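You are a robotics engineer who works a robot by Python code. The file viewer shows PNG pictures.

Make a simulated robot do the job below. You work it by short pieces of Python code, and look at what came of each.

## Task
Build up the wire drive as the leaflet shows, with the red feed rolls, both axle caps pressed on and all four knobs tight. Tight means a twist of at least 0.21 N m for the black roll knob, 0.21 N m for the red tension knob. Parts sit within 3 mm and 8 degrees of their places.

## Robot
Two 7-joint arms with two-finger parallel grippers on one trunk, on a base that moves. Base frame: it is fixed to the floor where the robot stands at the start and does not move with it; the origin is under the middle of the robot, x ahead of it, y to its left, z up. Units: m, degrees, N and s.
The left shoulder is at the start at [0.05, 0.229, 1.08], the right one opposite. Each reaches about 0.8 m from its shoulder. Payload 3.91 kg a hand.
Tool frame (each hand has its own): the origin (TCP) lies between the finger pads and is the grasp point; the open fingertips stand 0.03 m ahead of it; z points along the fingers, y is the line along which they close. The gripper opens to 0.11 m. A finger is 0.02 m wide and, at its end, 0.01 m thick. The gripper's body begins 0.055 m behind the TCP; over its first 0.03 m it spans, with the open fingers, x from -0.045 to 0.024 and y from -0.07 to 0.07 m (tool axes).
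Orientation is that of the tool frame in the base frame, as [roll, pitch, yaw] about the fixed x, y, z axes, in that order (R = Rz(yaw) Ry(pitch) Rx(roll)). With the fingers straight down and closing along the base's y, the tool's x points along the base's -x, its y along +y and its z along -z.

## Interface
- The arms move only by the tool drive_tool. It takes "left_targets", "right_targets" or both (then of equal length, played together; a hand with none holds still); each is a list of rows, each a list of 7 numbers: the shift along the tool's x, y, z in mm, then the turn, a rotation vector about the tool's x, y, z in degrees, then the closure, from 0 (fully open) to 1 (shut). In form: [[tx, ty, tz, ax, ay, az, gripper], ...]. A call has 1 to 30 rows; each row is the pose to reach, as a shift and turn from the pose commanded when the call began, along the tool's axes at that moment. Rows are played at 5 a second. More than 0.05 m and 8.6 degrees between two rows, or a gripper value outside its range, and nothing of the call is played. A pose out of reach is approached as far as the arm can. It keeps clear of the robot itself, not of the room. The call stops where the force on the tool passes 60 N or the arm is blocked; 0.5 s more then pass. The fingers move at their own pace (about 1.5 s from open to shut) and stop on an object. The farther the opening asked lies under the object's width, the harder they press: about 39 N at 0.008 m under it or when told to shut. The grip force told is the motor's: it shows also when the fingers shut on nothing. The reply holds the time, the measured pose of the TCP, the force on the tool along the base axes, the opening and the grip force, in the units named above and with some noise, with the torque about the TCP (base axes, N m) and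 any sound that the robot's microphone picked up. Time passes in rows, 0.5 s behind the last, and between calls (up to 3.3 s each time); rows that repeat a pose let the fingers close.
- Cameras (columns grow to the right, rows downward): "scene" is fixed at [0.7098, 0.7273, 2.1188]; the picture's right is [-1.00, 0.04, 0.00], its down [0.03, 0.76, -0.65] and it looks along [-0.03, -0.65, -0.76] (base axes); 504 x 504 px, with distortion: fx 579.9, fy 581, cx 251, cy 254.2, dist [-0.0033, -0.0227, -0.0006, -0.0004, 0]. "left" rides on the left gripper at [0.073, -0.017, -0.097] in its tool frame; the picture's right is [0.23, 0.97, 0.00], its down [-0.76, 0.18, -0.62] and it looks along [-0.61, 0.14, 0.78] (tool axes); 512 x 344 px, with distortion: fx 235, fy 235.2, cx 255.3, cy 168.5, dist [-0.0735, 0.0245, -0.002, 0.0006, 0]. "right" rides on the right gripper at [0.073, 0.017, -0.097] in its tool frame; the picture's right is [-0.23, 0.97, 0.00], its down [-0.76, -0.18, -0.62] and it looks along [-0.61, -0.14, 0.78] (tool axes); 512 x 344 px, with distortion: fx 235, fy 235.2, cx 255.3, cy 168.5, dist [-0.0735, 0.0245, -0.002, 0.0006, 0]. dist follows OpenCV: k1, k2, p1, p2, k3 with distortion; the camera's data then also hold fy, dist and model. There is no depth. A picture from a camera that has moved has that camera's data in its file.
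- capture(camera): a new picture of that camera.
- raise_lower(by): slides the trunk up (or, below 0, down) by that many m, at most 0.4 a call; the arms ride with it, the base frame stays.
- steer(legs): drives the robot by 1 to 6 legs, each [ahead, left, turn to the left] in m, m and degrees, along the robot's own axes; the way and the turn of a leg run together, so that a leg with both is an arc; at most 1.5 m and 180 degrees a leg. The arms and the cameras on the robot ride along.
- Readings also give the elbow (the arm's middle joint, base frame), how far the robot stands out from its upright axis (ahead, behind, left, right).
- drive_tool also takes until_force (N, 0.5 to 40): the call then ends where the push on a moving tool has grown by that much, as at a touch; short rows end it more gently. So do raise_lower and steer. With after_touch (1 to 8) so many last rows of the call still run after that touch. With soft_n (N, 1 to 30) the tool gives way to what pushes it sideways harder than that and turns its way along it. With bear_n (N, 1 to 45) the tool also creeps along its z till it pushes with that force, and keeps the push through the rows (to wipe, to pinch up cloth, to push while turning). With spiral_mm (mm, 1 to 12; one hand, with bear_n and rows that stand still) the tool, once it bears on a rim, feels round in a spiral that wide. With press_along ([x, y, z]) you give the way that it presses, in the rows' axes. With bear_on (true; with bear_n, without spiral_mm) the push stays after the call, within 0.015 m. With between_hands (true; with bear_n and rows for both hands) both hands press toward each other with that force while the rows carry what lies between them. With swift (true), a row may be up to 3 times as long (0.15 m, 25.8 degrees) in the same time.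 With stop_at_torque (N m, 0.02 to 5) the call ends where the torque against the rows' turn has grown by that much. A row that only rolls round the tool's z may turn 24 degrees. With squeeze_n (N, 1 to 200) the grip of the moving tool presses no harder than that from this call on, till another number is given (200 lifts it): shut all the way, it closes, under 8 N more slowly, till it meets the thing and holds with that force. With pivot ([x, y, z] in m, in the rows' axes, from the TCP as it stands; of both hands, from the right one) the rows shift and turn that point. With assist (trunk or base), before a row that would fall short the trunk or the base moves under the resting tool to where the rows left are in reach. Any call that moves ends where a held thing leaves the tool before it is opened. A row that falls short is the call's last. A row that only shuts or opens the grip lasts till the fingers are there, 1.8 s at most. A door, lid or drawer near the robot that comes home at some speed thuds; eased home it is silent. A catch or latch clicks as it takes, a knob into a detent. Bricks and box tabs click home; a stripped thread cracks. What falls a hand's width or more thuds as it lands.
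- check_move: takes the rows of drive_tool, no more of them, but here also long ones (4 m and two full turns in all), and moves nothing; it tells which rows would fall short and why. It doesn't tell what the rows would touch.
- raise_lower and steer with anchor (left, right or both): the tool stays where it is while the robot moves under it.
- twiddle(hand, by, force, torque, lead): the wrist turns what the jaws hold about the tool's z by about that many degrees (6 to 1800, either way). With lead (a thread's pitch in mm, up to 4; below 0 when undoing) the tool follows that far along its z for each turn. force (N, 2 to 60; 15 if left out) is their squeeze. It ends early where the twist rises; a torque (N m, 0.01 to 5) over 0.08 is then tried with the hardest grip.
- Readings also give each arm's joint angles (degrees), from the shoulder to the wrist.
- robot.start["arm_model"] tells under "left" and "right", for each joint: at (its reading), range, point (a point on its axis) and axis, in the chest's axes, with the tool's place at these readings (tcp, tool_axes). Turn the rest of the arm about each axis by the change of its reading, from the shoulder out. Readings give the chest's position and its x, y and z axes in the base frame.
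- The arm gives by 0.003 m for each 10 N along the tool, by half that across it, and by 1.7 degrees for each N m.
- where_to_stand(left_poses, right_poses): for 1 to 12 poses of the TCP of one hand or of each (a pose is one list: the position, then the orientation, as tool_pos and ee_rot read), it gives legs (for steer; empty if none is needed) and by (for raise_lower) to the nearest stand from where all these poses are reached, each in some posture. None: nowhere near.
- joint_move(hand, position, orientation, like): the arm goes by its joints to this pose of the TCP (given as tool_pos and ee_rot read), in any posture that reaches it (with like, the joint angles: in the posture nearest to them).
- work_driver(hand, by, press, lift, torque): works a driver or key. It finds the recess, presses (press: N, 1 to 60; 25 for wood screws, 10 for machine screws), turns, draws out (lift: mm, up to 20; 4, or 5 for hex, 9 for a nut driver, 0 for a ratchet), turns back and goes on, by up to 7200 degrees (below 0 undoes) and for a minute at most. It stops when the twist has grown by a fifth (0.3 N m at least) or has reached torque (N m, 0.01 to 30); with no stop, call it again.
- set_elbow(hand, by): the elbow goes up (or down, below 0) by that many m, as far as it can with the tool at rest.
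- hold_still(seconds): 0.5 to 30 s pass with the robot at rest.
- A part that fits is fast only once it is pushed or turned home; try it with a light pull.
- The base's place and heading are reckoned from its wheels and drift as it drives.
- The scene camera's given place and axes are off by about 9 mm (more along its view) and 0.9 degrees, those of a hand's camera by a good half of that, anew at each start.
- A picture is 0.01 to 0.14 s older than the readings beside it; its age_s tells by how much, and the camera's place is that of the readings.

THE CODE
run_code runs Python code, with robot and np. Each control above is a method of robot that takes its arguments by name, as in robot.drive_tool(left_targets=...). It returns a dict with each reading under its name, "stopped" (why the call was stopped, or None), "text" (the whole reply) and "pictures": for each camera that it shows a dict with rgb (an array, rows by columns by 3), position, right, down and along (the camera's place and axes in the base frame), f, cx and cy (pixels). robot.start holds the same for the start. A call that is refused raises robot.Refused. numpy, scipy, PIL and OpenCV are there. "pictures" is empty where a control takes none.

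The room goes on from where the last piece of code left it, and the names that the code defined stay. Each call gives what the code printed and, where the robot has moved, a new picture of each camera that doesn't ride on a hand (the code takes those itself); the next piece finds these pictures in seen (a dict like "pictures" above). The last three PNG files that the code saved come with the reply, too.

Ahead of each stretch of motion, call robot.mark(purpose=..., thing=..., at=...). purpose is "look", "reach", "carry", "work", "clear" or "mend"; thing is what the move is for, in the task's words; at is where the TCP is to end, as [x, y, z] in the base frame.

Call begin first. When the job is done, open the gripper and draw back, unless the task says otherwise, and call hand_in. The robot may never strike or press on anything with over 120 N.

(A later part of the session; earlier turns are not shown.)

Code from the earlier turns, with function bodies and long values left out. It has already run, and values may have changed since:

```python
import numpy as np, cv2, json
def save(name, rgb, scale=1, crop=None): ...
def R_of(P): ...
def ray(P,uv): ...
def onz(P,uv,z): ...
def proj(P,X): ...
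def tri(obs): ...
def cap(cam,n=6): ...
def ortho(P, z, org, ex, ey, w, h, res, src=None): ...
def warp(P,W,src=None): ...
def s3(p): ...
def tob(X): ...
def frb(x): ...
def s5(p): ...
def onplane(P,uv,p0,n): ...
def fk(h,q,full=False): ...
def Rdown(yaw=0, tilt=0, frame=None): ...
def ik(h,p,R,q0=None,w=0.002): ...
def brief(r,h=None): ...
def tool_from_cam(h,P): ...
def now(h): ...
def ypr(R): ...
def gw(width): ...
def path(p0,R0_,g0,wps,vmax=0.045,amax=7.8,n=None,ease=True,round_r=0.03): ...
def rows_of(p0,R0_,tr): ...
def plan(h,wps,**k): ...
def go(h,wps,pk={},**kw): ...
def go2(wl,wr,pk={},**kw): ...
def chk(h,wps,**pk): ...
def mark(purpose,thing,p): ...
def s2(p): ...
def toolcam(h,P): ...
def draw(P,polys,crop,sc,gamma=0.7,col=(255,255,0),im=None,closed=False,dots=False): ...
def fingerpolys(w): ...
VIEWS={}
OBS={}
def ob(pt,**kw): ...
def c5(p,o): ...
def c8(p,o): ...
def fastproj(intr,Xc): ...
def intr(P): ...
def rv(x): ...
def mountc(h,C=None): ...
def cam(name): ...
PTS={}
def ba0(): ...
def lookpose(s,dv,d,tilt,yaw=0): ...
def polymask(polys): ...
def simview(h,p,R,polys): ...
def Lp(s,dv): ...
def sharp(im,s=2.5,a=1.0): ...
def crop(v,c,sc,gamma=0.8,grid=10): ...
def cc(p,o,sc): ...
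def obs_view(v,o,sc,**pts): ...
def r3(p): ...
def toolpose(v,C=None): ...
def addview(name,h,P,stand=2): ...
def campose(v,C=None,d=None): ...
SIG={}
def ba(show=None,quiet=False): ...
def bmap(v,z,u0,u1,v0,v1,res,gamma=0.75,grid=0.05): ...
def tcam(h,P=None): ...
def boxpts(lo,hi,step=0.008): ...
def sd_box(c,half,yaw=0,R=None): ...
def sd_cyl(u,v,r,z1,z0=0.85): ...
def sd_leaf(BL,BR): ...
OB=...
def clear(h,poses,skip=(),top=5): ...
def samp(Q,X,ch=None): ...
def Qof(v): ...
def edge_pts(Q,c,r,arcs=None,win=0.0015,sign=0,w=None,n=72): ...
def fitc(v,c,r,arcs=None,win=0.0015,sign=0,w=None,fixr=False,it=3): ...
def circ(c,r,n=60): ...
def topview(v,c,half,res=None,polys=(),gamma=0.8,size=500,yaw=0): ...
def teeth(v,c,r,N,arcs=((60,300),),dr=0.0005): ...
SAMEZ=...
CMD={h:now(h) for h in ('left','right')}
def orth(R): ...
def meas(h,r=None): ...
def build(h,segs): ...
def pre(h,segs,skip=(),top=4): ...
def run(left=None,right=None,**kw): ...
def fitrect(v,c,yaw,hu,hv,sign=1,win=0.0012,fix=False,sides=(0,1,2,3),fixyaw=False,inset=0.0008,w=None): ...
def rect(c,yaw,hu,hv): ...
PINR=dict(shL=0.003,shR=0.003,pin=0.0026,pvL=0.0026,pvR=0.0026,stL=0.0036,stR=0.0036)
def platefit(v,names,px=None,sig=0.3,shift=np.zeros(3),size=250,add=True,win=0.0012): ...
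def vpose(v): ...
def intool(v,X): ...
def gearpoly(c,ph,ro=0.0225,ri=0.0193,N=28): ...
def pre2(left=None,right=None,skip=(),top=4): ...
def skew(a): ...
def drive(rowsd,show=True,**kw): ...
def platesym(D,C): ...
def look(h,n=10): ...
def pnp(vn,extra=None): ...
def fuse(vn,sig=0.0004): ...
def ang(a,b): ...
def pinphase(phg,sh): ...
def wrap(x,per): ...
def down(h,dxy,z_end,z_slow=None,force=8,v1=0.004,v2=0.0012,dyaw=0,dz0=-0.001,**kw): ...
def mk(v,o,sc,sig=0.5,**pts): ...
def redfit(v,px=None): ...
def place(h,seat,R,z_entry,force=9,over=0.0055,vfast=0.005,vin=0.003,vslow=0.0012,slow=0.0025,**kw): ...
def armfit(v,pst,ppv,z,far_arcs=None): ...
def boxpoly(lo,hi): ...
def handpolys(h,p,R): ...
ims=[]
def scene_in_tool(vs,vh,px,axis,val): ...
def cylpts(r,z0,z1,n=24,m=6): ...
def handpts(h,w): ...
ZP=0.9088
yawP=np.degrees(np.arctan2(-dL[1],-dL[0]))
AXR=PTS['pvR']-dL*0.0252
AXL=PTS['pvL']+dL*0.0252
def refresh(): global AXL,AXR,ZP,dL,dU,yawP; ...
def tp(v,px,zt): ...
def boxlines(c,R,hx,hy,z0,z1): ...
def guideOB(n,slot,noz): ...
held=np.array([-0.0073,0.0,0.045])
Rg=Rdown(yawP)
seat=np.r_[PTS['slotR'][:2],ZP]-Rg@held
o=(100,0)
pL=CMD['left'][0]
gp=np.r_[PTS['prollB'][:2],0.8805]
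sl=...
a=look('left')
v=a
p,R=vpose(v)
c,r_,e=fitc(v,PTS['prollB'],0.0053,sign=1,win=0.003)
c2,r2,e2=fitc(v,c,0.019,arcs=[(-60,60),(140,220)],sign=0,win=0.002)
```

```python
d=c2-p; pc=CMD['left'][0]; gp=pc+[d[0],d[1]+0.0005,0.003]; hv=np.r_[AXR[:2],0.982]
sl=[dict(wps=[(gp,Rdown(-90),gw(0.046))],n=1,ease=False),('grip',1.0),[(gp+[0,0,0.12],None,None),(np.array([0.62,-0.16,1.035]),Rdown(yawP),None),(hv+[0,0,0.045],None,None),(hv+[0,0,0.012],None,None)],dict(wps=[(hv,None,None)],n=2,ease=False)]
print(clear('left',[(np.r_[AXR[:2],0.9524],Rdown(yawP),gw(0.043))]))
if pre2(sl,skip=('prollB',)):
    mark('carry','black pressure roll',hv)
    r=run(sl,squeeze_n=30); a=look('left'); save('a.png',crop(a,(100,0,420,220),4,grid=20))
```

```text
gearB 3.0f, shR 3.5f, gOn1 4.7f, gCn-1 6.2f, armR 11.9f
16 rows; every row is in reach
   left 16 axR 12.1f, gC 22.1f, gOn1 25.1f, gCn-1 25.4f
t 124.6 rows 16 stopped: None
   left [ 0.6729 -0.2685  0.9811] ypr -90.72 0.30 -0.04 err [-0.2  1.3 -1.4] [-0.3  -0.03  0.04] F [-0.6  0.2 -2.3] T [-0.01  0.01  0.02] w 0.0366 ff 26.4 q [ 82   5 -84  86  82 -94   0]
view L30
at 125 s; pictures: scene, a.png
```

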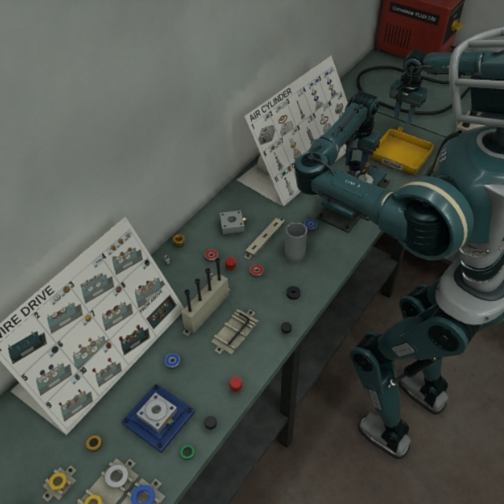

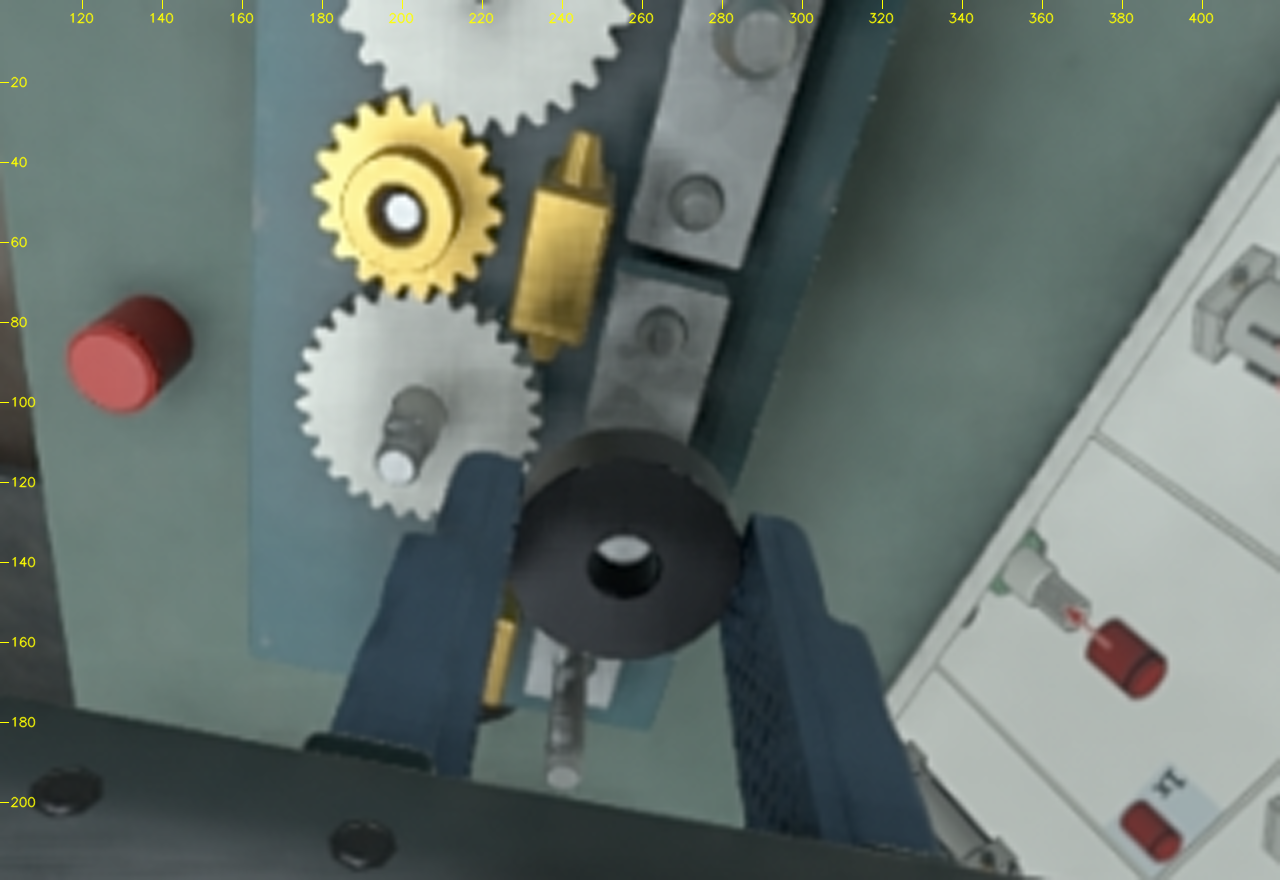

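```python
def discsearch(v,c,r,rng=0.004,w=(1,1,1)):
    Q=cam(v); res=0.0002; n=int((rng+r*1.8)/res); g=np.arange(-n,n+1)*res
    Uu,Vv=np.meshgrid(g,g,indexing='ij'); I=samp(Q,np.array(c)+np.stack([Uu,Vv,0*Uu],-1))@np.array(w,float)
    m=int(r*1.8/res); k=np.arange(-m,m+1)*res; rr=np.hypot(*np.meshgrid(k,k)); T=np.where((rr<r)&(rr>r-0.0012),1.,0); O=np.where((rr>r)&(rr<r+0.0012),1.,0); T=T/T.sum()-O/O.sum()
    S=cv2.filter2D(I.astype(np.float32),-1,T.astype(np.float32)); S[(np.abs(Uu)>rng)|(np.abs(Vv)>rng)]=-1e9
    i,j=np.unravel_index(S.argmax(),S.shape); return np.array(c)+[g[i],g[j],0],S[i,j]
def visible(v,X,m=6):
    uv=proj(cam(v),X); return m<uv[0]<512-m and m<uv[1]<200
def locate(v,names,show=True):
    """fit named plate marks near their predicted places, then pnp"""
    ims=[]
    for n in names:
        if n=='redcyl':
            c,_=discsearch(v,PTS[n],0.0103,w=(2,-1,-1)); c,r_,e=fitc(v,PTS[n],0.0104,arcs=[(80,280)],w=(-1,0.5,0.5),win=0.003); sg=0.4
        else:
            r0=dict(PINR,pin=0.0025,pvL=0.0025,pvR=0.0025,stL=0.003,stR=0.003)[n]
            c,_=discsearch(v,PTS[n],r0,rng=0.003); c,r_,e=fitc(v,c,r0,sign=-1,win=0.0006); sg=0.3
        print('  ',n,((c-PTS[n])*1000).round(1)[:2],'r %.2f e %.2f'%(r_*1e3,e),end=';'); ob(n,**{v:proj(cam(v),c)}); SIG[(n,v)]=sg
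        ims.append(topview(v,c,0.013,polys=[circ(c,r_)],size=200))
    print(); pnp(v); return np.hstack(ims)
v='L30'
im=locate(v,['pin','shR','stR','redcyl']); p,R=vpose(v)
c,r_,e=fitc(v,onz(cam(v),cc((625,567),(100,0),4),p[2]-0.022),0.0058,sign=1,win=0.0012); c2,r2,e2=fitc(v,c,0.019,arcs=[(-50,50),(130,230)],sign=1,win=0.001); print(intool(v,c)*1000,r_,e,intool(v,c2)*1000,r2,e2)
cb,rb,eb=fitc(v,c2-[0,0,0.011],0.019,arcs=[(-60,60)],sign=1,win=0.0015,fixr=True); print('bottom',intool(v,cb)*1000,eb)
for n in ('pvL','pvR'):
    q,rq,eq=fitc(v,np.r_[PTS[n][:2],ZP+0.01],0.0044,sign=1,win=0.001); print(n,'hole',((q-PTS[n])*1000).round(2),rq,eq)
save('a.png',im); save('b.png',topview(v,c,0.035,polys=[circ(c,r_),circ(c2,r2),circ(cb,rb)],size=700,gamma=0.6))
```

```text
pin [ 0.1 -0. ] r 2.60 e 0.05;   shR [ 0.1 -0.3] r 2.83 e 0.05;   stR [ 0.4 -0.7] r 2.98 e 0.06;   redcyl [-0.  0.] r 10.40 e 0.04;
pnp L30 [-0.3 -0.1 -0.8] [-0.04  0.02  0.02] res 0.3 pose [ 0.6721 -0.269   0.9803] cmd [ 0.6724 -0.2695  0.9816]
[-0.70769761  0.08289176 22.00261703] 0.006145584134406451 0.13934731178471582 [-0.91422042 -0.08636936 22.00335694] 0.018731375647150456 0.1116281718350322
bottom [-0.94011569 -0.21890435 33.00352686] 0.18239043918829612
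pvL hole [ 0.01  0.39 -3.84] 0.004574908426043973 0.053835529775607405
pvR hole [ 0.08  0.25 -4.06] 0.0046073710547640916 0.13776572585249983
at 125 s; pictures: a.png, b.png
```

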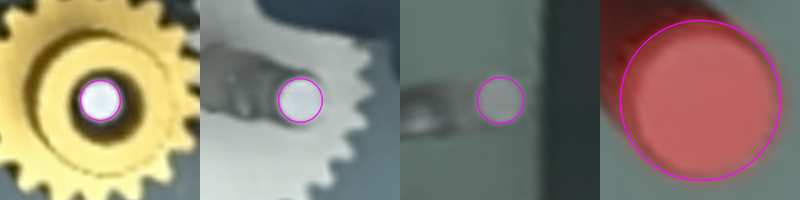

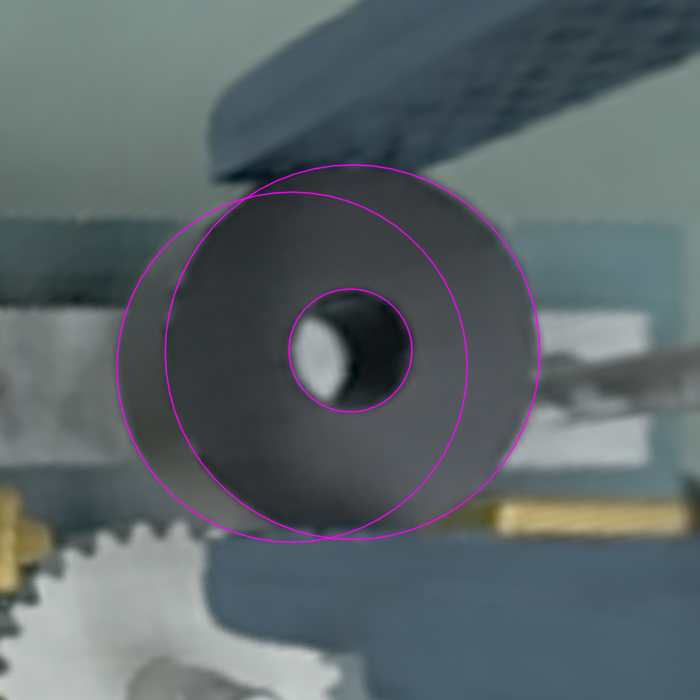

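```python
AXOFF={'R':np.array([0.0002,0.0005,0]),'L':np.array([0.0005,0.0002,0])}
held=np.array([-0.00085,-0.0001,0.033]); fuse(v,0.0002)
Rg=Rdown(yawP); seat=np.r_[(AXR+AXOFF['R'])[:2],ZP+0.010]-Rg@held; print(seat,CMD['left'][0])
mark('carry','black pressure roll',seat)
r=place('left',seat,Rg,0.977,force=9,vin=0.003,over=0.0055)
a=look('left'); save('a.png',crop(a,(100,0,420,220),4,grid=20))
```

```text
[ 0.67274898 -0.2682701   0.95244539] [ 0.67212859 -0.26905145  0.98100116]
t 128.1 rows 16 stopped: stopped in row 15 (left hand): the force on the tool changed by as much as was asked; the commanded pose now lies on the row's line, as far along as the tool got
   left [ 0.6737 -0.2679  0.9539] ypr -90.64 0.27 0.11 err [-0.2  0.2  0. ] [-0.29 -0.1   0.07] F [0.2 0.3 0. ] T [ 0.01 -0.    0.02] w 0.0366 ff 26.7 q [ 79   5 -86  85  79 -92  -1]
view L31
at 128 s; pictures: scene, a.png
```

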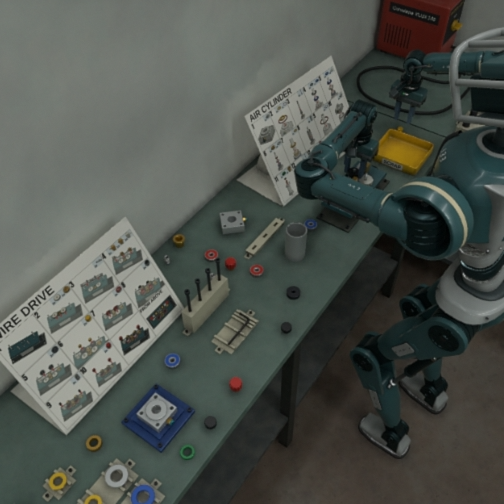

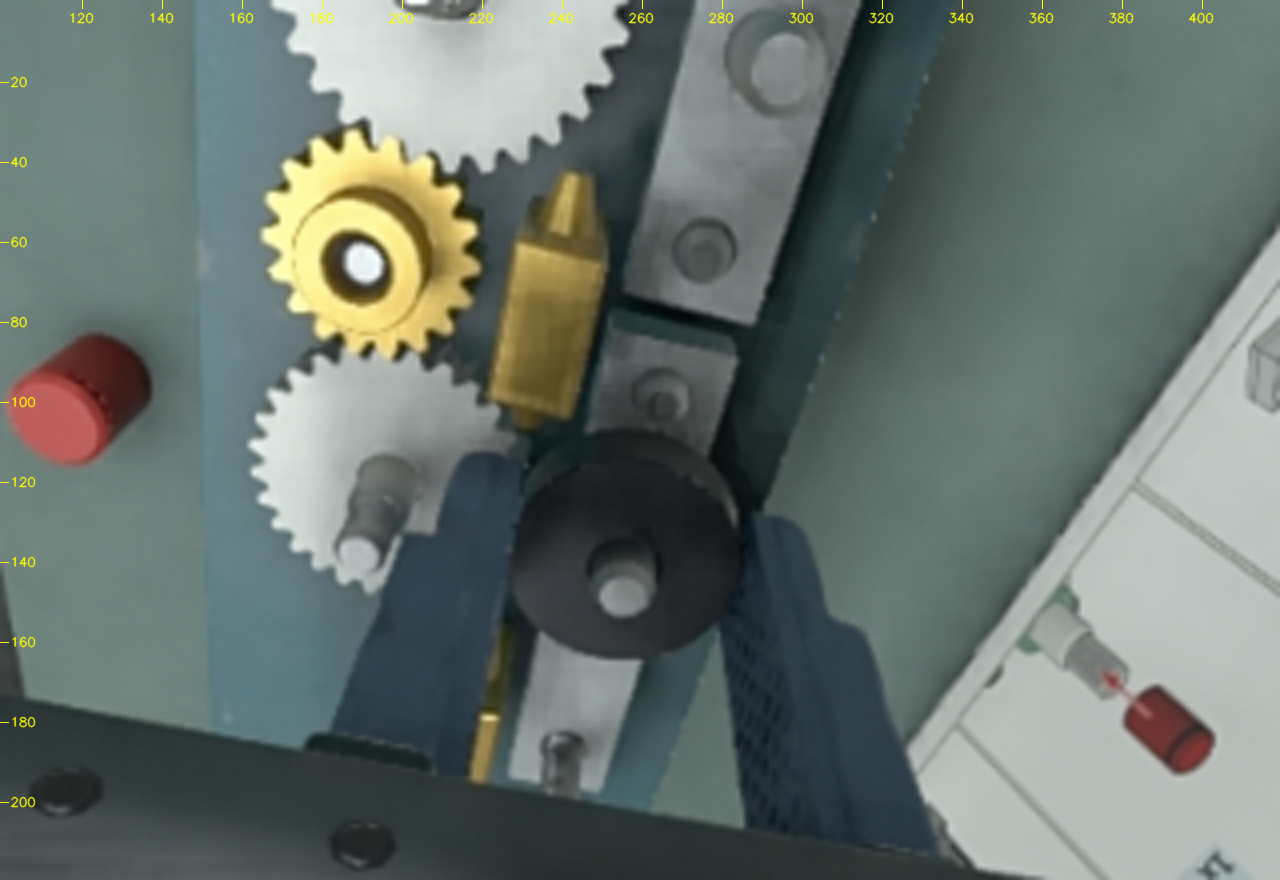

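```python
v='L31'; im=locate(v,['pin','shR','redcyl']); p,R=vpose(v)
for nm,A,px in (('R',AXR,(623,597)),('L',AXL,(787,68))):
    c,r_,e=fitc(v,onz(cam(v),cc(px,(100,0),4),A[2]),0.0036,sign=-1,win=0.0007); print(nm,((c-A)*1000).round(2),r_,e); ob('ax'+nm,**{v:proj(cam(v),c)}); SIG[('ax'+nm,v)]=0.3
mk('L19',(100,0),4,axL=(152,376),axR=(627,598)); mk('L28',(100,0),4,axR=(834,405)); mk('L24',(100,0),4,axL=(826,341)); SAMEZ.append(('axL','axR')); PTS['axL']=AXL.copy(); PTS['axR']=AXR.copy()
OB['prR']=sd_cyl(*AXR[:2],0.019,ZP+0.021); del OB['prollB']
pL=CMD['left'][0]; gp=np.r_[PTS['prollA'][:2],0.883]
sl=[('grip',gw(0.043)),[(pL+[0,0,0.075],None,None),(gp+[0.005,-0.03,0.14],Rdown(-90),gw(0.056)),(gp+[0,0,0.024],None,None)],dict(wps=[(gp,None,None)],n=2,ease=False)]
if pre2(sl,skip=('prR','plate')):
    mark('reach','black pressure roll',gp)
    r=run(sl); a=look('left'); v=a; p,R=vpose(v)
    c,r_,e=fitc(v,PTS['prollA'],0.0058,sign=1,win=0.003); c2,r2,e2=fitc(v,c,0.019,arcs=[(-60,60),(140,220)],sign=0,win=0.002); print(c,r_,e,c2,r2,e2,intool(v,c)*1000)
    save('b.png',topview(v,c,0.035,polys=[circ(c,r_),circ(c2,r2)],size=500,gamma=0.6))
```

```text
pin [ 0.4 -0.4] r 2.56 e 0.04;   shR [ 0.4 -0.8] r 2.84 e 0.05;   redcyl [ 0.2 -0.4] r 10.34 e 0.05;
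pnp L31 [-0.5  0.3 -0.7] [-0.05  0.01  0.03] res 0.5 pose [ 0.6722 -0.2679  0.9536] cmd [ 0.6727 -0.2683  0.9543]
R [-0.27  0.56  0.  ] 0.003587998287418517 0.05018040903177041
L [0.11 0.15 0.  ] 0.0034489152163141323 0.04409381111187597
19 rows; every row is in reach
   left 19 shR 3.8f, gCn-1 4.8f, gearB 4.8f, gOn1 6.1f
t 132.3 rows 19 stopped: None
   left [0.6103 0.1742 0.8821] ypr -90.03 -0.13 -0.13 err [ 0.8  0.8 -0. ] [ 0.12  0.17 -0.12] F [ 0.4 -0.7 -0.9] T [ 0.03 -0.01  0.01] w 0.0552 ff 0.0 q [ 56  90 -83 129  73 -70 -38]
view L32
[0.60918152 0.17168535 0.85967636] 0.0058798208750902746 0.11882752732818593 [0.60910446 0.17190639 0.85967636] 0.01902564128902874 0.0965487004916471 [-1.6256617  -0.4418349  23.34422349]
at 132 s; pictures: scene, b.png
```

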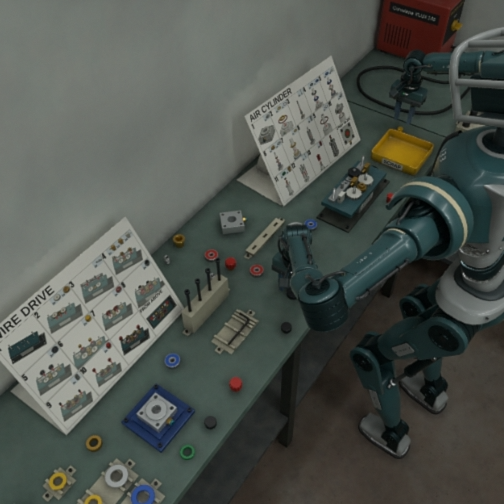

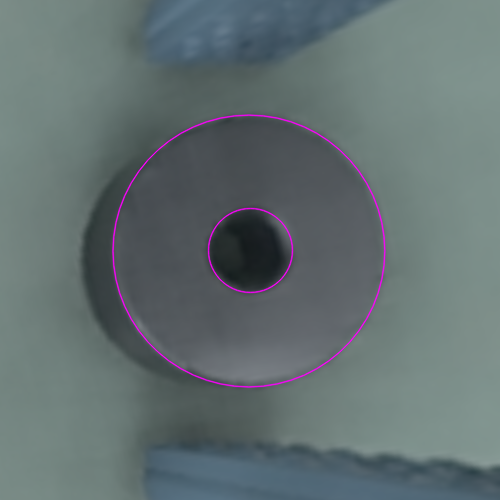

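```python
d=c2-p; pc=CMD['left'][0]; gp=pc+[d[0],d[1]+0.0008,0.0]; hv=np.r_[AXL[:2],0.982]
sl=[dict(wps=[(gp,Rdown(-90),gw(0.046))],n=1,ease=False),('grip',1.0),[(gp+[0,0,0.125],None,None),(np.array([0.63,-0.06,1.035]),Rdown(yawP),None),(hv+[0,0,0.045],None,None),(hv+[0,0,0.012],None,None)],dict(wps=[(hv,None,None)],n=2,ease=False)]
print(clear('left',[(np.r_[AXL[:2],0.9524],Rdown(yawP),gw(0.043))]))
if pre2(sl,skip=('prollA',)):
    mark('carry','black pressure roll',hv)
    r=run(sl,squeeze_n=30); v=look('left'); save('a.png',crop(v,(100,0,420,220),4,grid=20))
    im=locate(v,['pin','shL','stL','redcyl']); p,R=vpose(v)
    c,r_,e=fitc(v,p+R@[0,0,0.022],0.0058,sign=1,win=0.002); c2,r2,e2=fitc(v,c,0.019,arcs=[(-50,50),(130,230)],sign=1,win=0.001); print(intool(v,c)*1000,r_,e,intool(v,c2)*1000,r2,e2)
    save('b.png',np.vstack([im,topview(v,c,0.035,polys=[circ(c,r_),circ(c2,r2)],size=800,gamma=0.6)[150:650]]))
```

```text
gearA 3.0f, shL 3.5f, gWn-1 4.8f, gCn1 6.1f, armL 11.9f
18 rows; every row is in reach
   left 18 axL 12.1f, gC 22.1f, gWn-1 25.1f, gCn1 25.4f
t 136.9 rows 18 stopped: None
   left [ 0.6723 -0.1984  0.9814] ypr -90.61 0.03 0.32 err [-1.3 -0.6 -0.2] [-0.12 -0.31  0.14] F [ 0.6  0.4 -0.7] T [ 0.01 -0.02 -0.03] w 0.0371 ff 26.7 q [ 78  18 -82  99  79 -96   0]
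view L33
   pin [-0.  -0.3] r 2.54 e 0.07;   shL [0.2 0.1] r 2.96 e 0.04;   stL [1.8 2.6] r 2.82 e 0.13;   redcyl [-0.5 -0.5] r 10.29 e 0.04;
pnp L33 [-0.9 -3.4 -5.4] [-0.07  0.08 -0.07] res 2.3 pose [ 0.6716 -0.2011  0.9765] cmd [ 0.6731 -0.1975  0.9819]
[-0.70762202  0.12558828 22.00177843] 0.006108009451993921 0.09546801663427723 [-6.95127166e-01 -1.93389450e-02  2.20015374e+01] 0.01882958939905175 0.08732685033985702
at 137 s; pictures: scene, a.png, b.png
```

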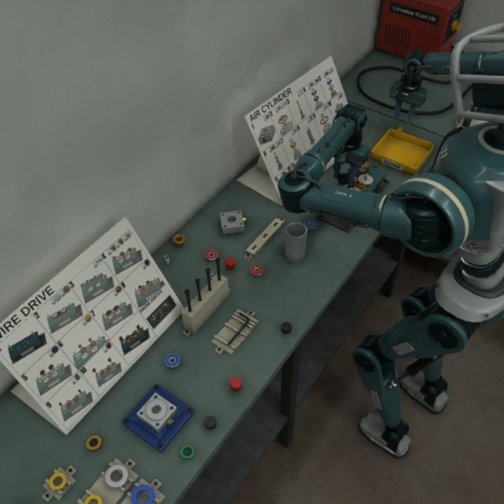

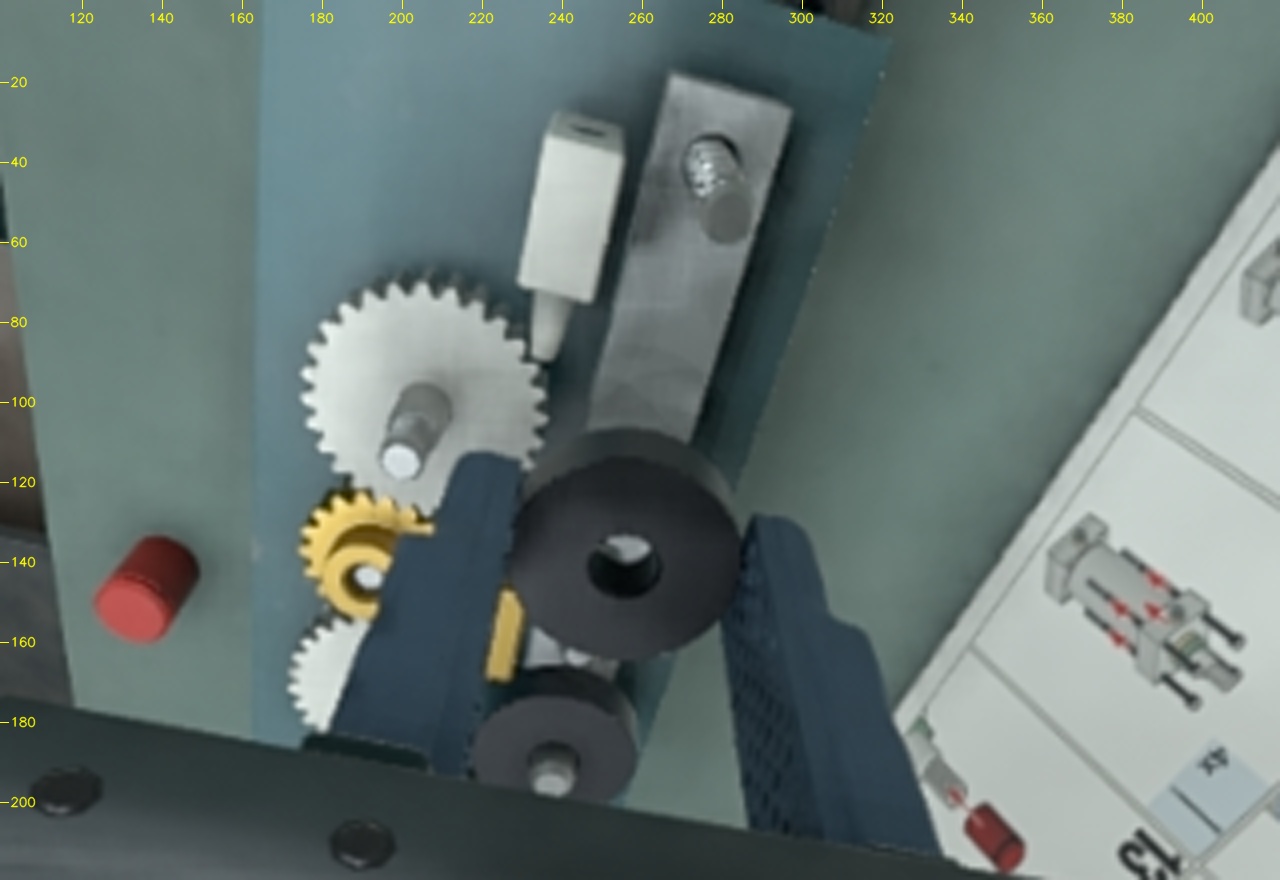

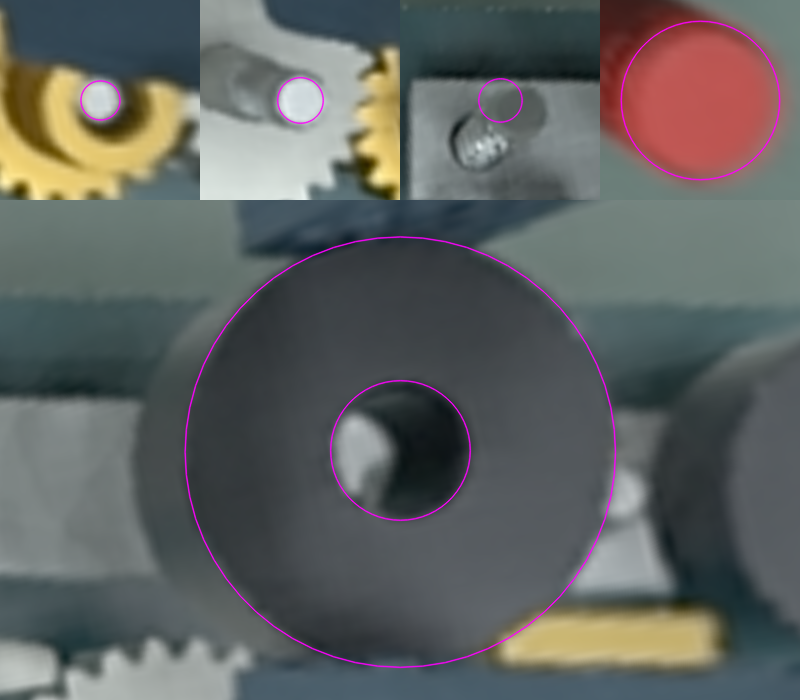

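```python
VIEWS[v]['d']=np.zeros(6); mk(v,(100,0),4,stL=(727,222),pcBL=(889,40),axR=(552,783),lfA1=(972,648)); SIG[('pcBL',v)]=0.8; pnp(v)
held=np.array([-0.0007,0.0,0.033]); fuse(v,0.0002)
Rg=Rdown(yawP); seat=np.r_[(AXL+[0.0002,0.0002,0])[:2],ZP+0.010]-Rg@held; print(seat,CMD['left'][0])
if np.linalg.norm(VIEWS[v]['d'][:3])<0.002:
    mark('carry','black pressure roll',seat)
    r=place('left',seat,Rg,0.977,force=9,vin=0.003,over=0.0055)
    a=look('left'); save('a.png',crop(a,(100,0,420,220),4,grid=20))
```

```text
pnp L33 [-0.3  0.5  0.8] [ 0.17 -0.18  0.26] res 117.5 pose [ 0.6722 -0.1972  0.9826] cmd [ 0.6731 -0.1975  0.9819]
[ 0.67349976 -0.1964713   0.95244539] [ 0.67234146 -0.19723054  0.98222577]
t 140.6 rows 17 stopped: stopped in row 16 (left hand): the force on the tool changed by as much as was asked; the commanded pose now lies on the row's line, as far along as the tool got
   left [ 0.674  -0.1963  0.9538] ypr -90.59 0.01 0.28 err [ 0.2  0.2 -0. ] [-0.11 -0.29  0.15] F [-0.3  0.4  0.1] T [0.02 0.03 0.01] w 0.0371 ff 26.8 q [ 76  18 -84  98  76 -94  -1]
view L34
at 141 s; pictures: scene, a.png
```

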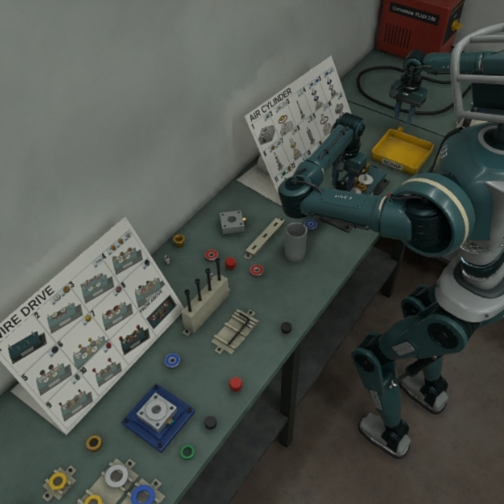

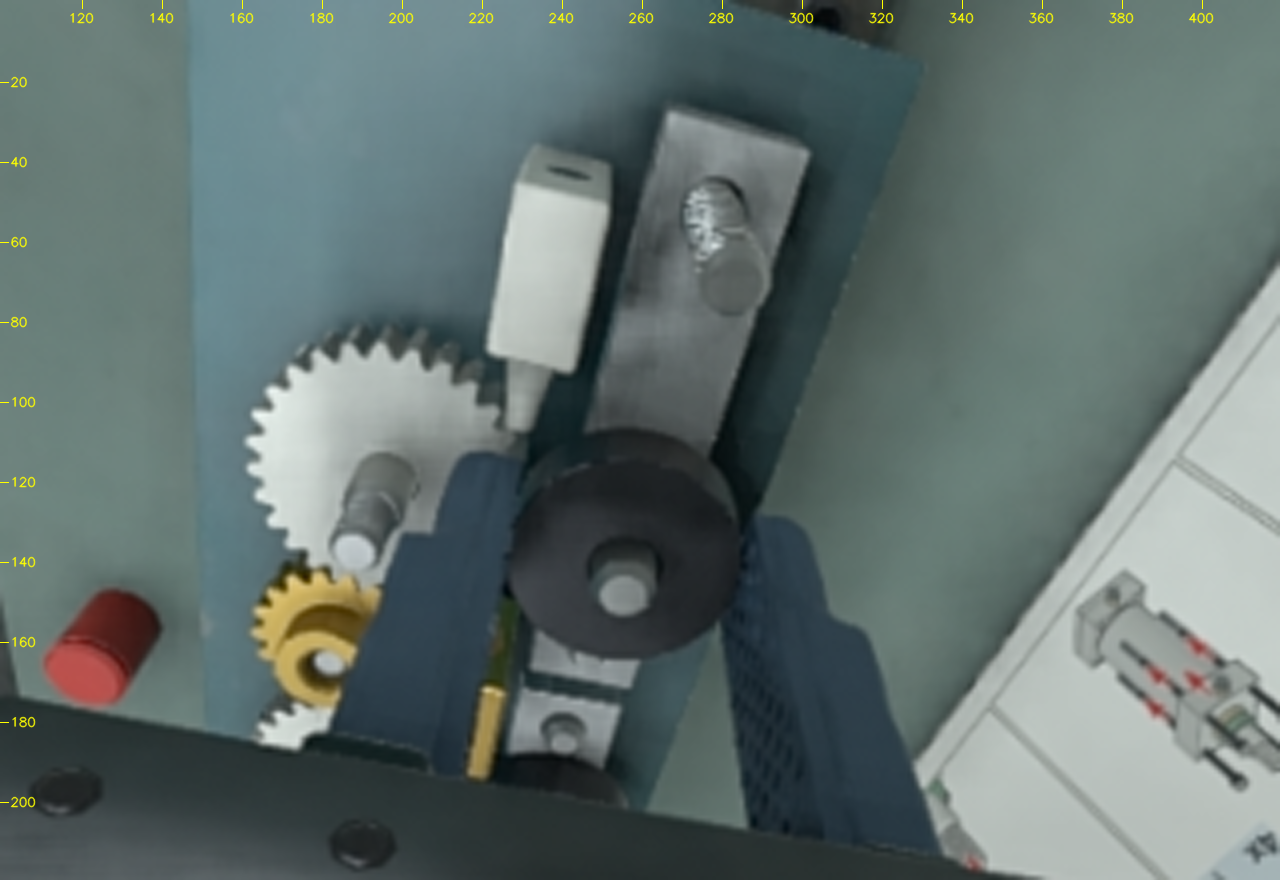

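```python
del OBS['lfA1']['L33']; VIEWS['L33']['d']=np.zeros(6); pnp('L33')
v='L34'; locate(v,['pin','shL','redcyl']); mk(v,(100,0),4,stL=(731,287),pcBL=(925,64),axL=(622,596),pvR=(564,738)); pnp(v)
v='R9'; c,r_,e=fitc(v,PTS['capA'],0.009,arcs=[(60,300)],sign=-1,win=0.003); print(c,r_,e); ob('capA',R9=proj(cam(v),c)); SIG[('capA',v)]=0.3
ba(show=['capA','capB','axL','axR','shL','shR','stL','stR','redA','redB','slotC'],quiet=True); refresh()
OB['prR']=sd_cyl(*AXR[:2],0.019,ZP+0.021); OB['prL']=sd_cyl(*AXL[:2],0.019,ZP+0.021); del OB['prollA']
for v,n in (('R4','capA'),('R4','capB'),('R9','capA')):
    c,r_,e=fitc(v,PTS[n],0.009,arcs=[(60,300)],sign=-1,win=0.002); ims.append(topview(v,c,0.025,polys=[circ(c,r_),circ(c-[0,0,0.014],r_)],size=500)); print(v,c,r_)
save('a.png',np.hstack(ims[-3:]))
```

```text
pnp L33 [-0.3  0.1  0.1] [-0.03 -0.22  0.01] res 2.3 pose [ 0.6722 -0.1976  0.9819] cmd [ 0.6735 -0.1965  0.954 ]
   pin [-0.1 -0.1] r 2.54 e 0.06;   shL [-0.1  0. ] r 2.92 e 0.04;   redcyl [-0.6 -0.2] r 10.26 e 0.05;
pnp L34 [ 0.  -0.1 -0.2] [ 0.02 -0.07  0.06] res 0.4 pose [ 0.6736 -0.1965  0.9537] cmd [ 0.6735 -0.1965  0.954 ]
pnp L34 [ 0.1 -0.  -0.1] [-0.13 -0.11 -0.01] res 2.4 pose [ 0.6737 -0.1964  0.9538] cmd [ 0.6735 -0.1965  0.954 ]
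[ 0.67790915 -0.63677191  0.85912911] 0.00893415998491124 0.0530759348490147
rms 0.52 max 3.7
scene [ 32.9 -10.3 -13.6] [ 0.24 -0.31  0.76] +- [4.4 2.5 4.3] [0.16 0.14 0.09]
left [  2.8  -1.2 -10.3] [ 0.51  0.25 -0.72] +- [0.4 0.4 0.5] [0.13 0.11 0.07]
right [ 1.  -3.7  4.5] [ 0.14 -0.49 -0.43] +- [0.4 0.4 0.4] [0.15 0.14 0.1 ]
redA [0.7333 0.1648 0.8589] [0.8 0.8 0.8] 
redB [0.8708 0.1905 0.8589] [0.9 0.9 0.9] 
shL [ 0.6334 -0.197   0.9428] [0.3 0.3 0.6] 
shR [ 0.6326 -0.2691  0.9427] [0.3 0.4 0.6] 
stL [ 0.6739 -0.1456  0.9555] [0.4 0.4 0.6] {'L7': [0.4, 1.0]}
stR [ 0.6719 -0.3214  0.9555] [0.4 0.5 0.6] 
slotC [ 0.6528 -0.2332  0.9094] [0.3 0.3 0.6] 
capA [ 0.6776 -0.6364  0.8593] [0.7 1.  1.3] 
capB [ 0.8655 -0.6132  0.8593] [1.5 1.  1.4] 
axR [ 0.6727 -0.2694  0.9394] [0.4 0.5 0.7] 
axL [ 0.6738 -0.1973  0.9395] [0.4 0.4 0.7] 
R4 [ 0.6776551  -0.63639284  0.85932859] 0.009042001264271146
R4 [ 0.86550067 -0.61314844  0.8593286 ] 0.00904214868647562
R9 [ 0.67765966 -0.63644817  0.85932859] 0.00892199813285898
at 141 s; pictures: a.png
```

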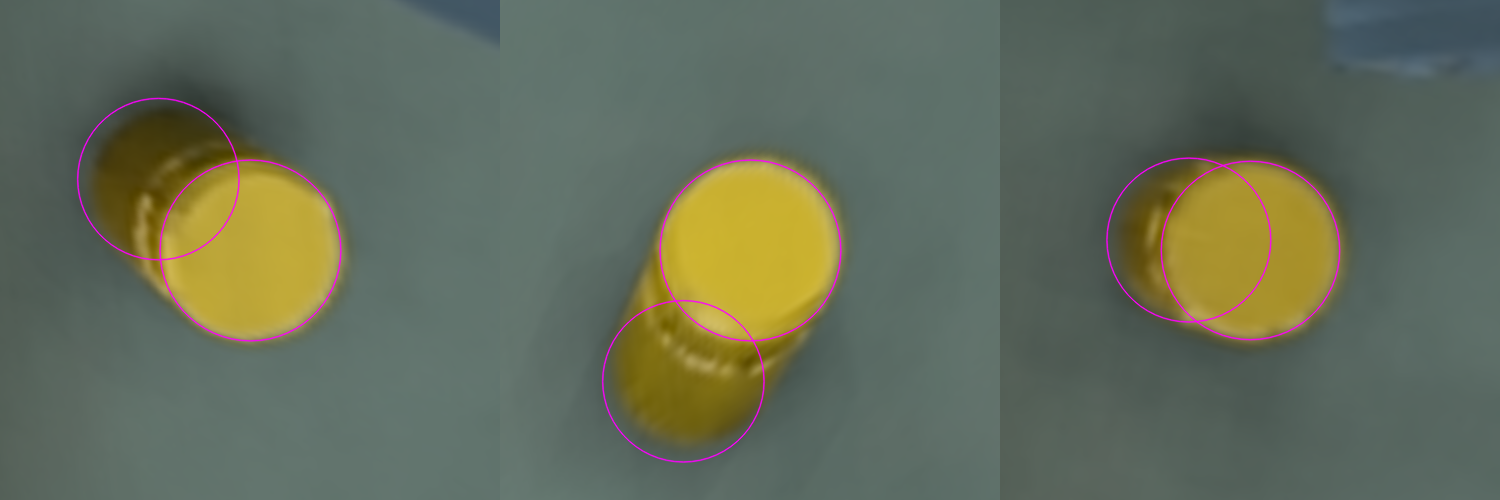

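```python
fuse('R9',0.0004)
gp=np.r_[PTS['capA'][:2],0.8805]; hv=np.r_[PTS['axL'][:2],0.982]
sr=[dict(wps=[(gp+[0,0,0.02],Rdown(-90),gw(0.03)),(gp,None,gw(0.028))],vmax=0.016),('grip',1.0),[(gp+[0,0,0.11],None,None),(np.array([0.675,-0.42,1.03]),Rdown(yawP),None),(hv+[0,0,0.045],None,None),(hv+[0,0,0.012],None,None)],dict(wps=[(hv,None,None)],n=2,ease=False)]
pL=CMD['left'][0]; hr_=np.r_[PTS['redA'][:2],0.915]
sl=[('grip',gw(0.043)),[(pL+[0,0,0.075],None,None),(hr_+[-0.01,-0.03,0.11],Rdown(-8),gw(0.054)),(hr_,Rdown(0),None)]]
if pre2(sl,sr,skip=('prL','plate','capA')):
    mark('carry','yellow axle cap',hv)
    r=run(sl,sr,squeeze_n=200); a=look('left'); v=look('right'); save('a.png',crop(v,(100,0,420,220),4,grid=20)); save('b.png',crop(a,(100,0,420,220),3,grid=20))
```

```text
23 rows; every row is in reach
   left 18 shL 3.7f, gWn-1 3.9f, gearA 4.5f, gCn1 7.0f
   right 23 axL 12.0f, gC 22.2f, tray 24.0f, gWn-1 25.3f
   min hand distance 0.373
t 145.5 rows 23 stopped: None
   left [0.7352 0.1638 0.9147] ypr 0.13 0.10 0.11 err [ 1.  -1.  -0.2] [ 0.11 -0.1   0.11] F [ 0.5  0.4 -0.2] T [ 0.02  0.   -0.02] w 0.0529 ff 0.0 q [ 62  73 -75 105  79 -81  43]
   right [ 0.6723 -0.1957  0.9813] ypr -90.62 0.23 0.00 err [-1.2  1.2 -0.8] [-0.27  0.    0.04] F [-0.2  0.4 -0.1] T [-0.   -0.01 -0.02] w 0.017 ff 39.3 q [ 91  13 -97  95 -90  84 -17]
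view L35
view R10
at 146 s; pictures: scene, a.png, b.png
```

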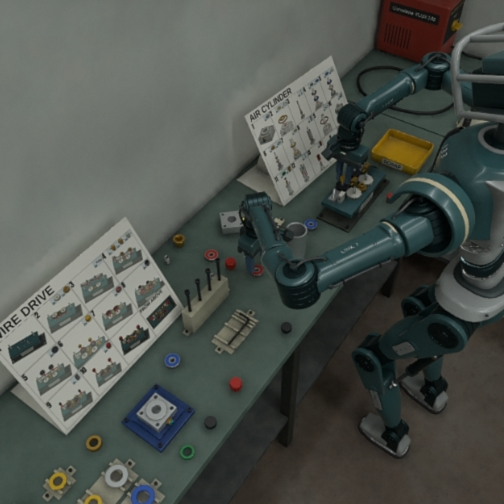

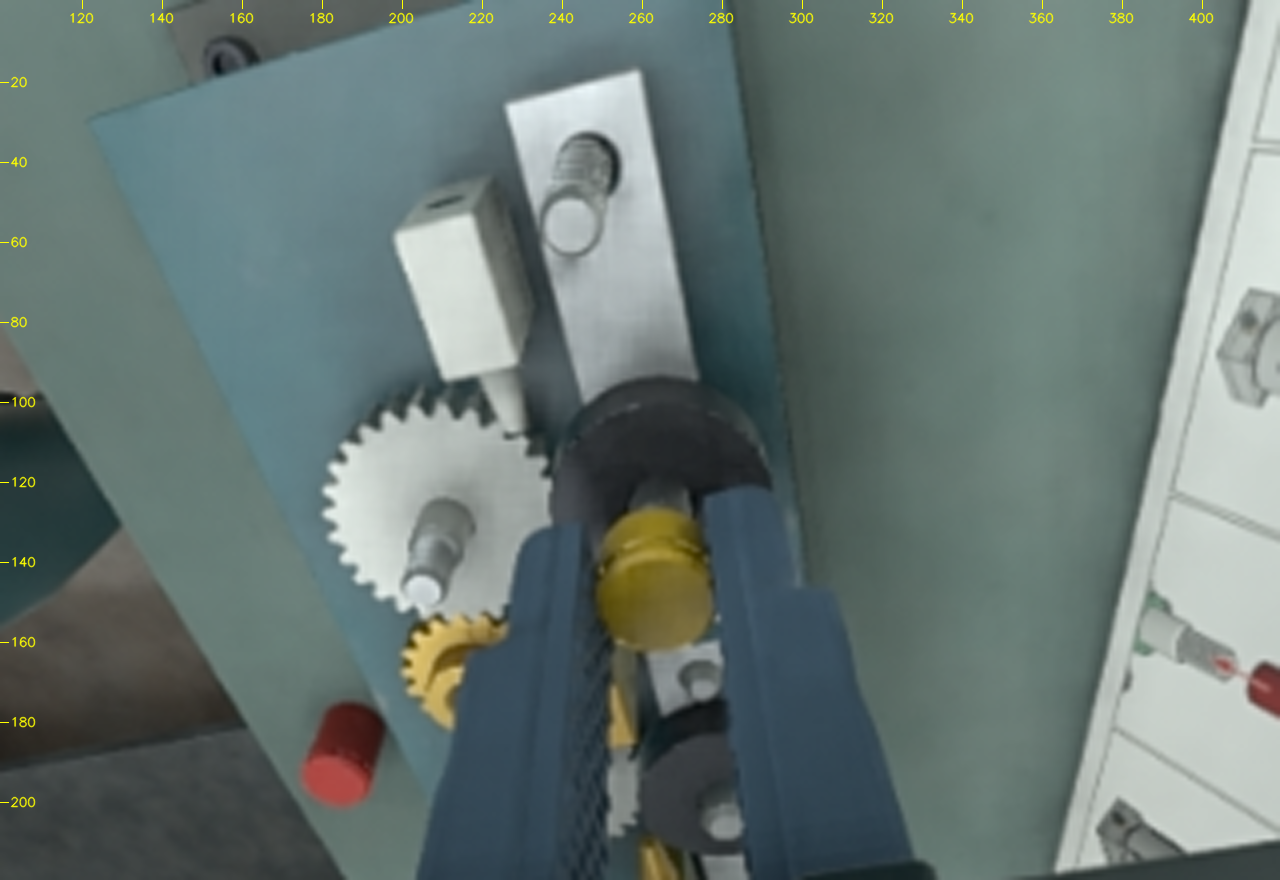

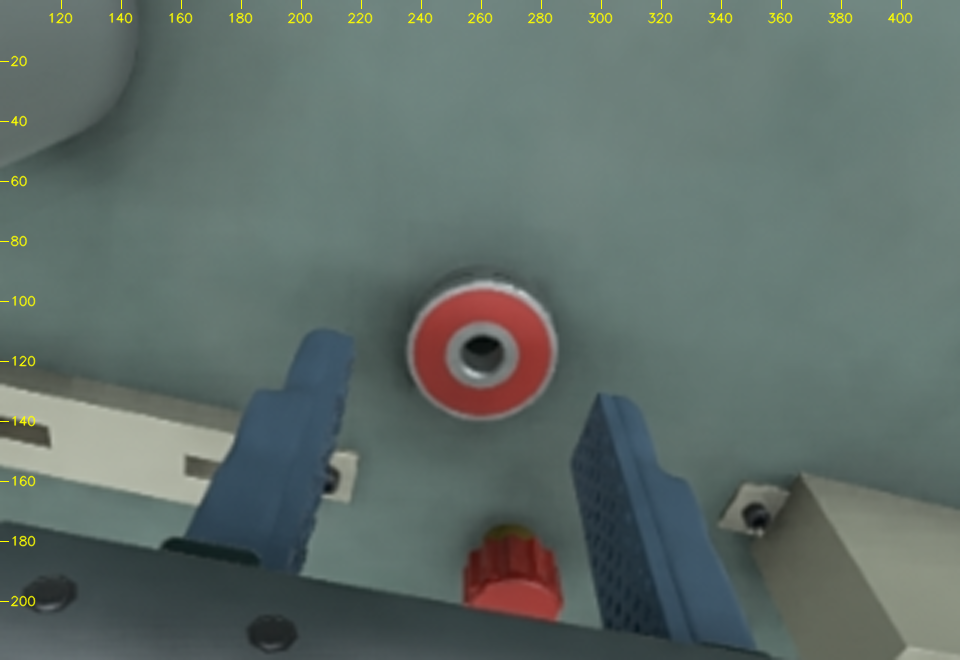

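```python
v='R10'; im=locate(v,['shL','stL','redcyl']); mk(v,(100,0),4,pvR=(704,685),axR=(726,822),pcFL=(88,121)); SIG[('pcFL',v)]=0.8; pnp(v); p,R=vpose(v)
c,r_,e=fitc(v,onz(cam(v),cc((655,605),(100,0),4),p[2]-0.0212),0.0091,arcs=[(120,240),(-50,50)],w=(-1,-1,2),win=0.001); print(intool(v,c)*1000,r_,e)
c,r_,e=fitc(v,c,0.0092,arcs=[(90,270)],w=(-1,-1,2),win=0.001,fixr=True); print(intool(v,c)*1000,r_,e)
cb,rb,eb=fitc(v,c-[0,0,0.012],0.009,arcs=[(-60,60)],w=(-1,-1,2),win=0.001,fixr=True); print('bottom',intool(v,cb)*1000,eb)
cr,rr_,e=fitc(v,np.r_[PTS['axL'][:2],ZP+0.021],0.0187,arcs=[(-70,70)],sign=0,win=0.001); print('roll',(cr-PTS['axL'])*1000,rr_)
save('a.png',np.vstack([im,topview(v,c,0.025,polys=[circ(c,r_),circ(cb,rb),circ(PTS['axL']-[0,0,0.009],0.005),circ(cr,rr_)],size=600,gamma=0.6)]))
```

```text
shL [-0.3 -0.8] r 2.91 e 0.03;   stL [-0.1 -0.7] r 3.00 e 0.02;   redcyl [-0.6 -1.3] r 10.14 e 0.10;
pnp R10 [ 0.1  0.6 -0.3] [ 0.05 -0.04 -0.  ] res 0.2 pose [ 0.6731 -0.196   0.9811] cmd [ 0.6734 -0.1971  0.9815]
pnp R10 [0.  0.7 0.1] [-0.06 -0.17 -0.05] res 1.4 pose [ 0.6731 -0.1959  0.9815] cmd [ 0.6734 -0.1971  0.9815]
[-1.00855244 -0.28836698 21.20326605] 0.009119865480473513 0.11371822860207105
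[-0.90622972 -0.42358133 21.20245804] 0.0092 0.11648309380065267
bottom [-1.32945004 -0.32631327 33.20453332] 0.03452839412821496
roll [-0.80241189 -2.65231601 -9.02639516] 0.02040502703739935
at 146 s; pictures: a.png
```

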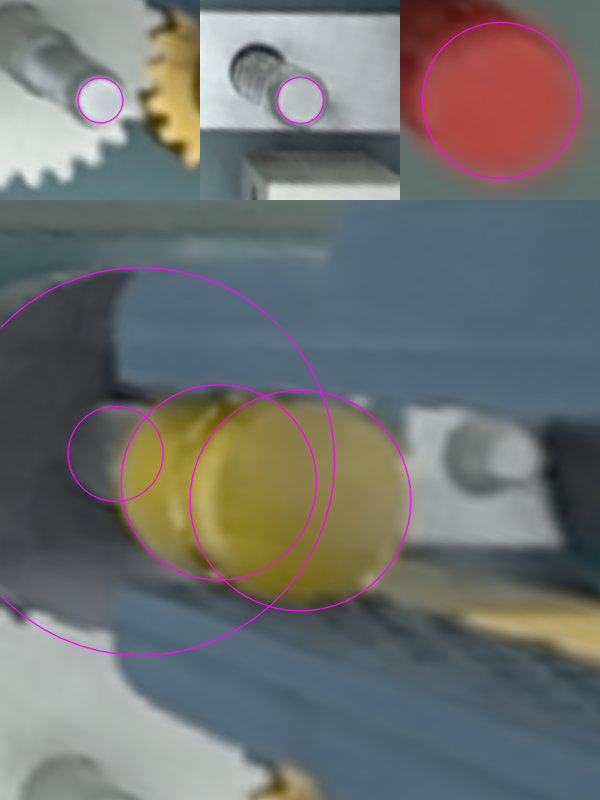

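```python
held=np.array([-0.0011,-0.00035,0.033]); fuse(v,0.0002)
Rg=Rdown(yawP); seat=np.r_[PTS['axL'][:2],ZP+0.021]-Rg@held; print(seat,CMD['right'][0])
mark('carry','yellow axle cap',seat)
r=place('right',seat,Rg,0.977,force=8,vin=0.0015,over=0.003)
v=look('right'); save('a.png',crop(v,(180,60,350,200),6,grid=20))
```

```text
[ 0.67416056 -0.19618605  0.9634593 ] [ 0.6731147 -0.196029   0.9814678]
t 148.7 rows 14 stopped: stopped in row 13 (right hand): the force on the tool changed by as much as was asked; the commanded pose now lies on the row's line, as far along as the tool got
  > heard: snap
   right [ 0.6727 -0.1964  0.9656] ypr -90.67 0.15 -0.13 err [-1.2  0.3 -0. ] [-0.22  0.17  0.06] F [-3.2 -1.9  0.7] T [-0.02  0.1   0.01] w 0.017 ff 38.7 q [ 89  12 -98  94 -91  82 -18]
view R11
at 149 s; pictures: scene, a.png
```

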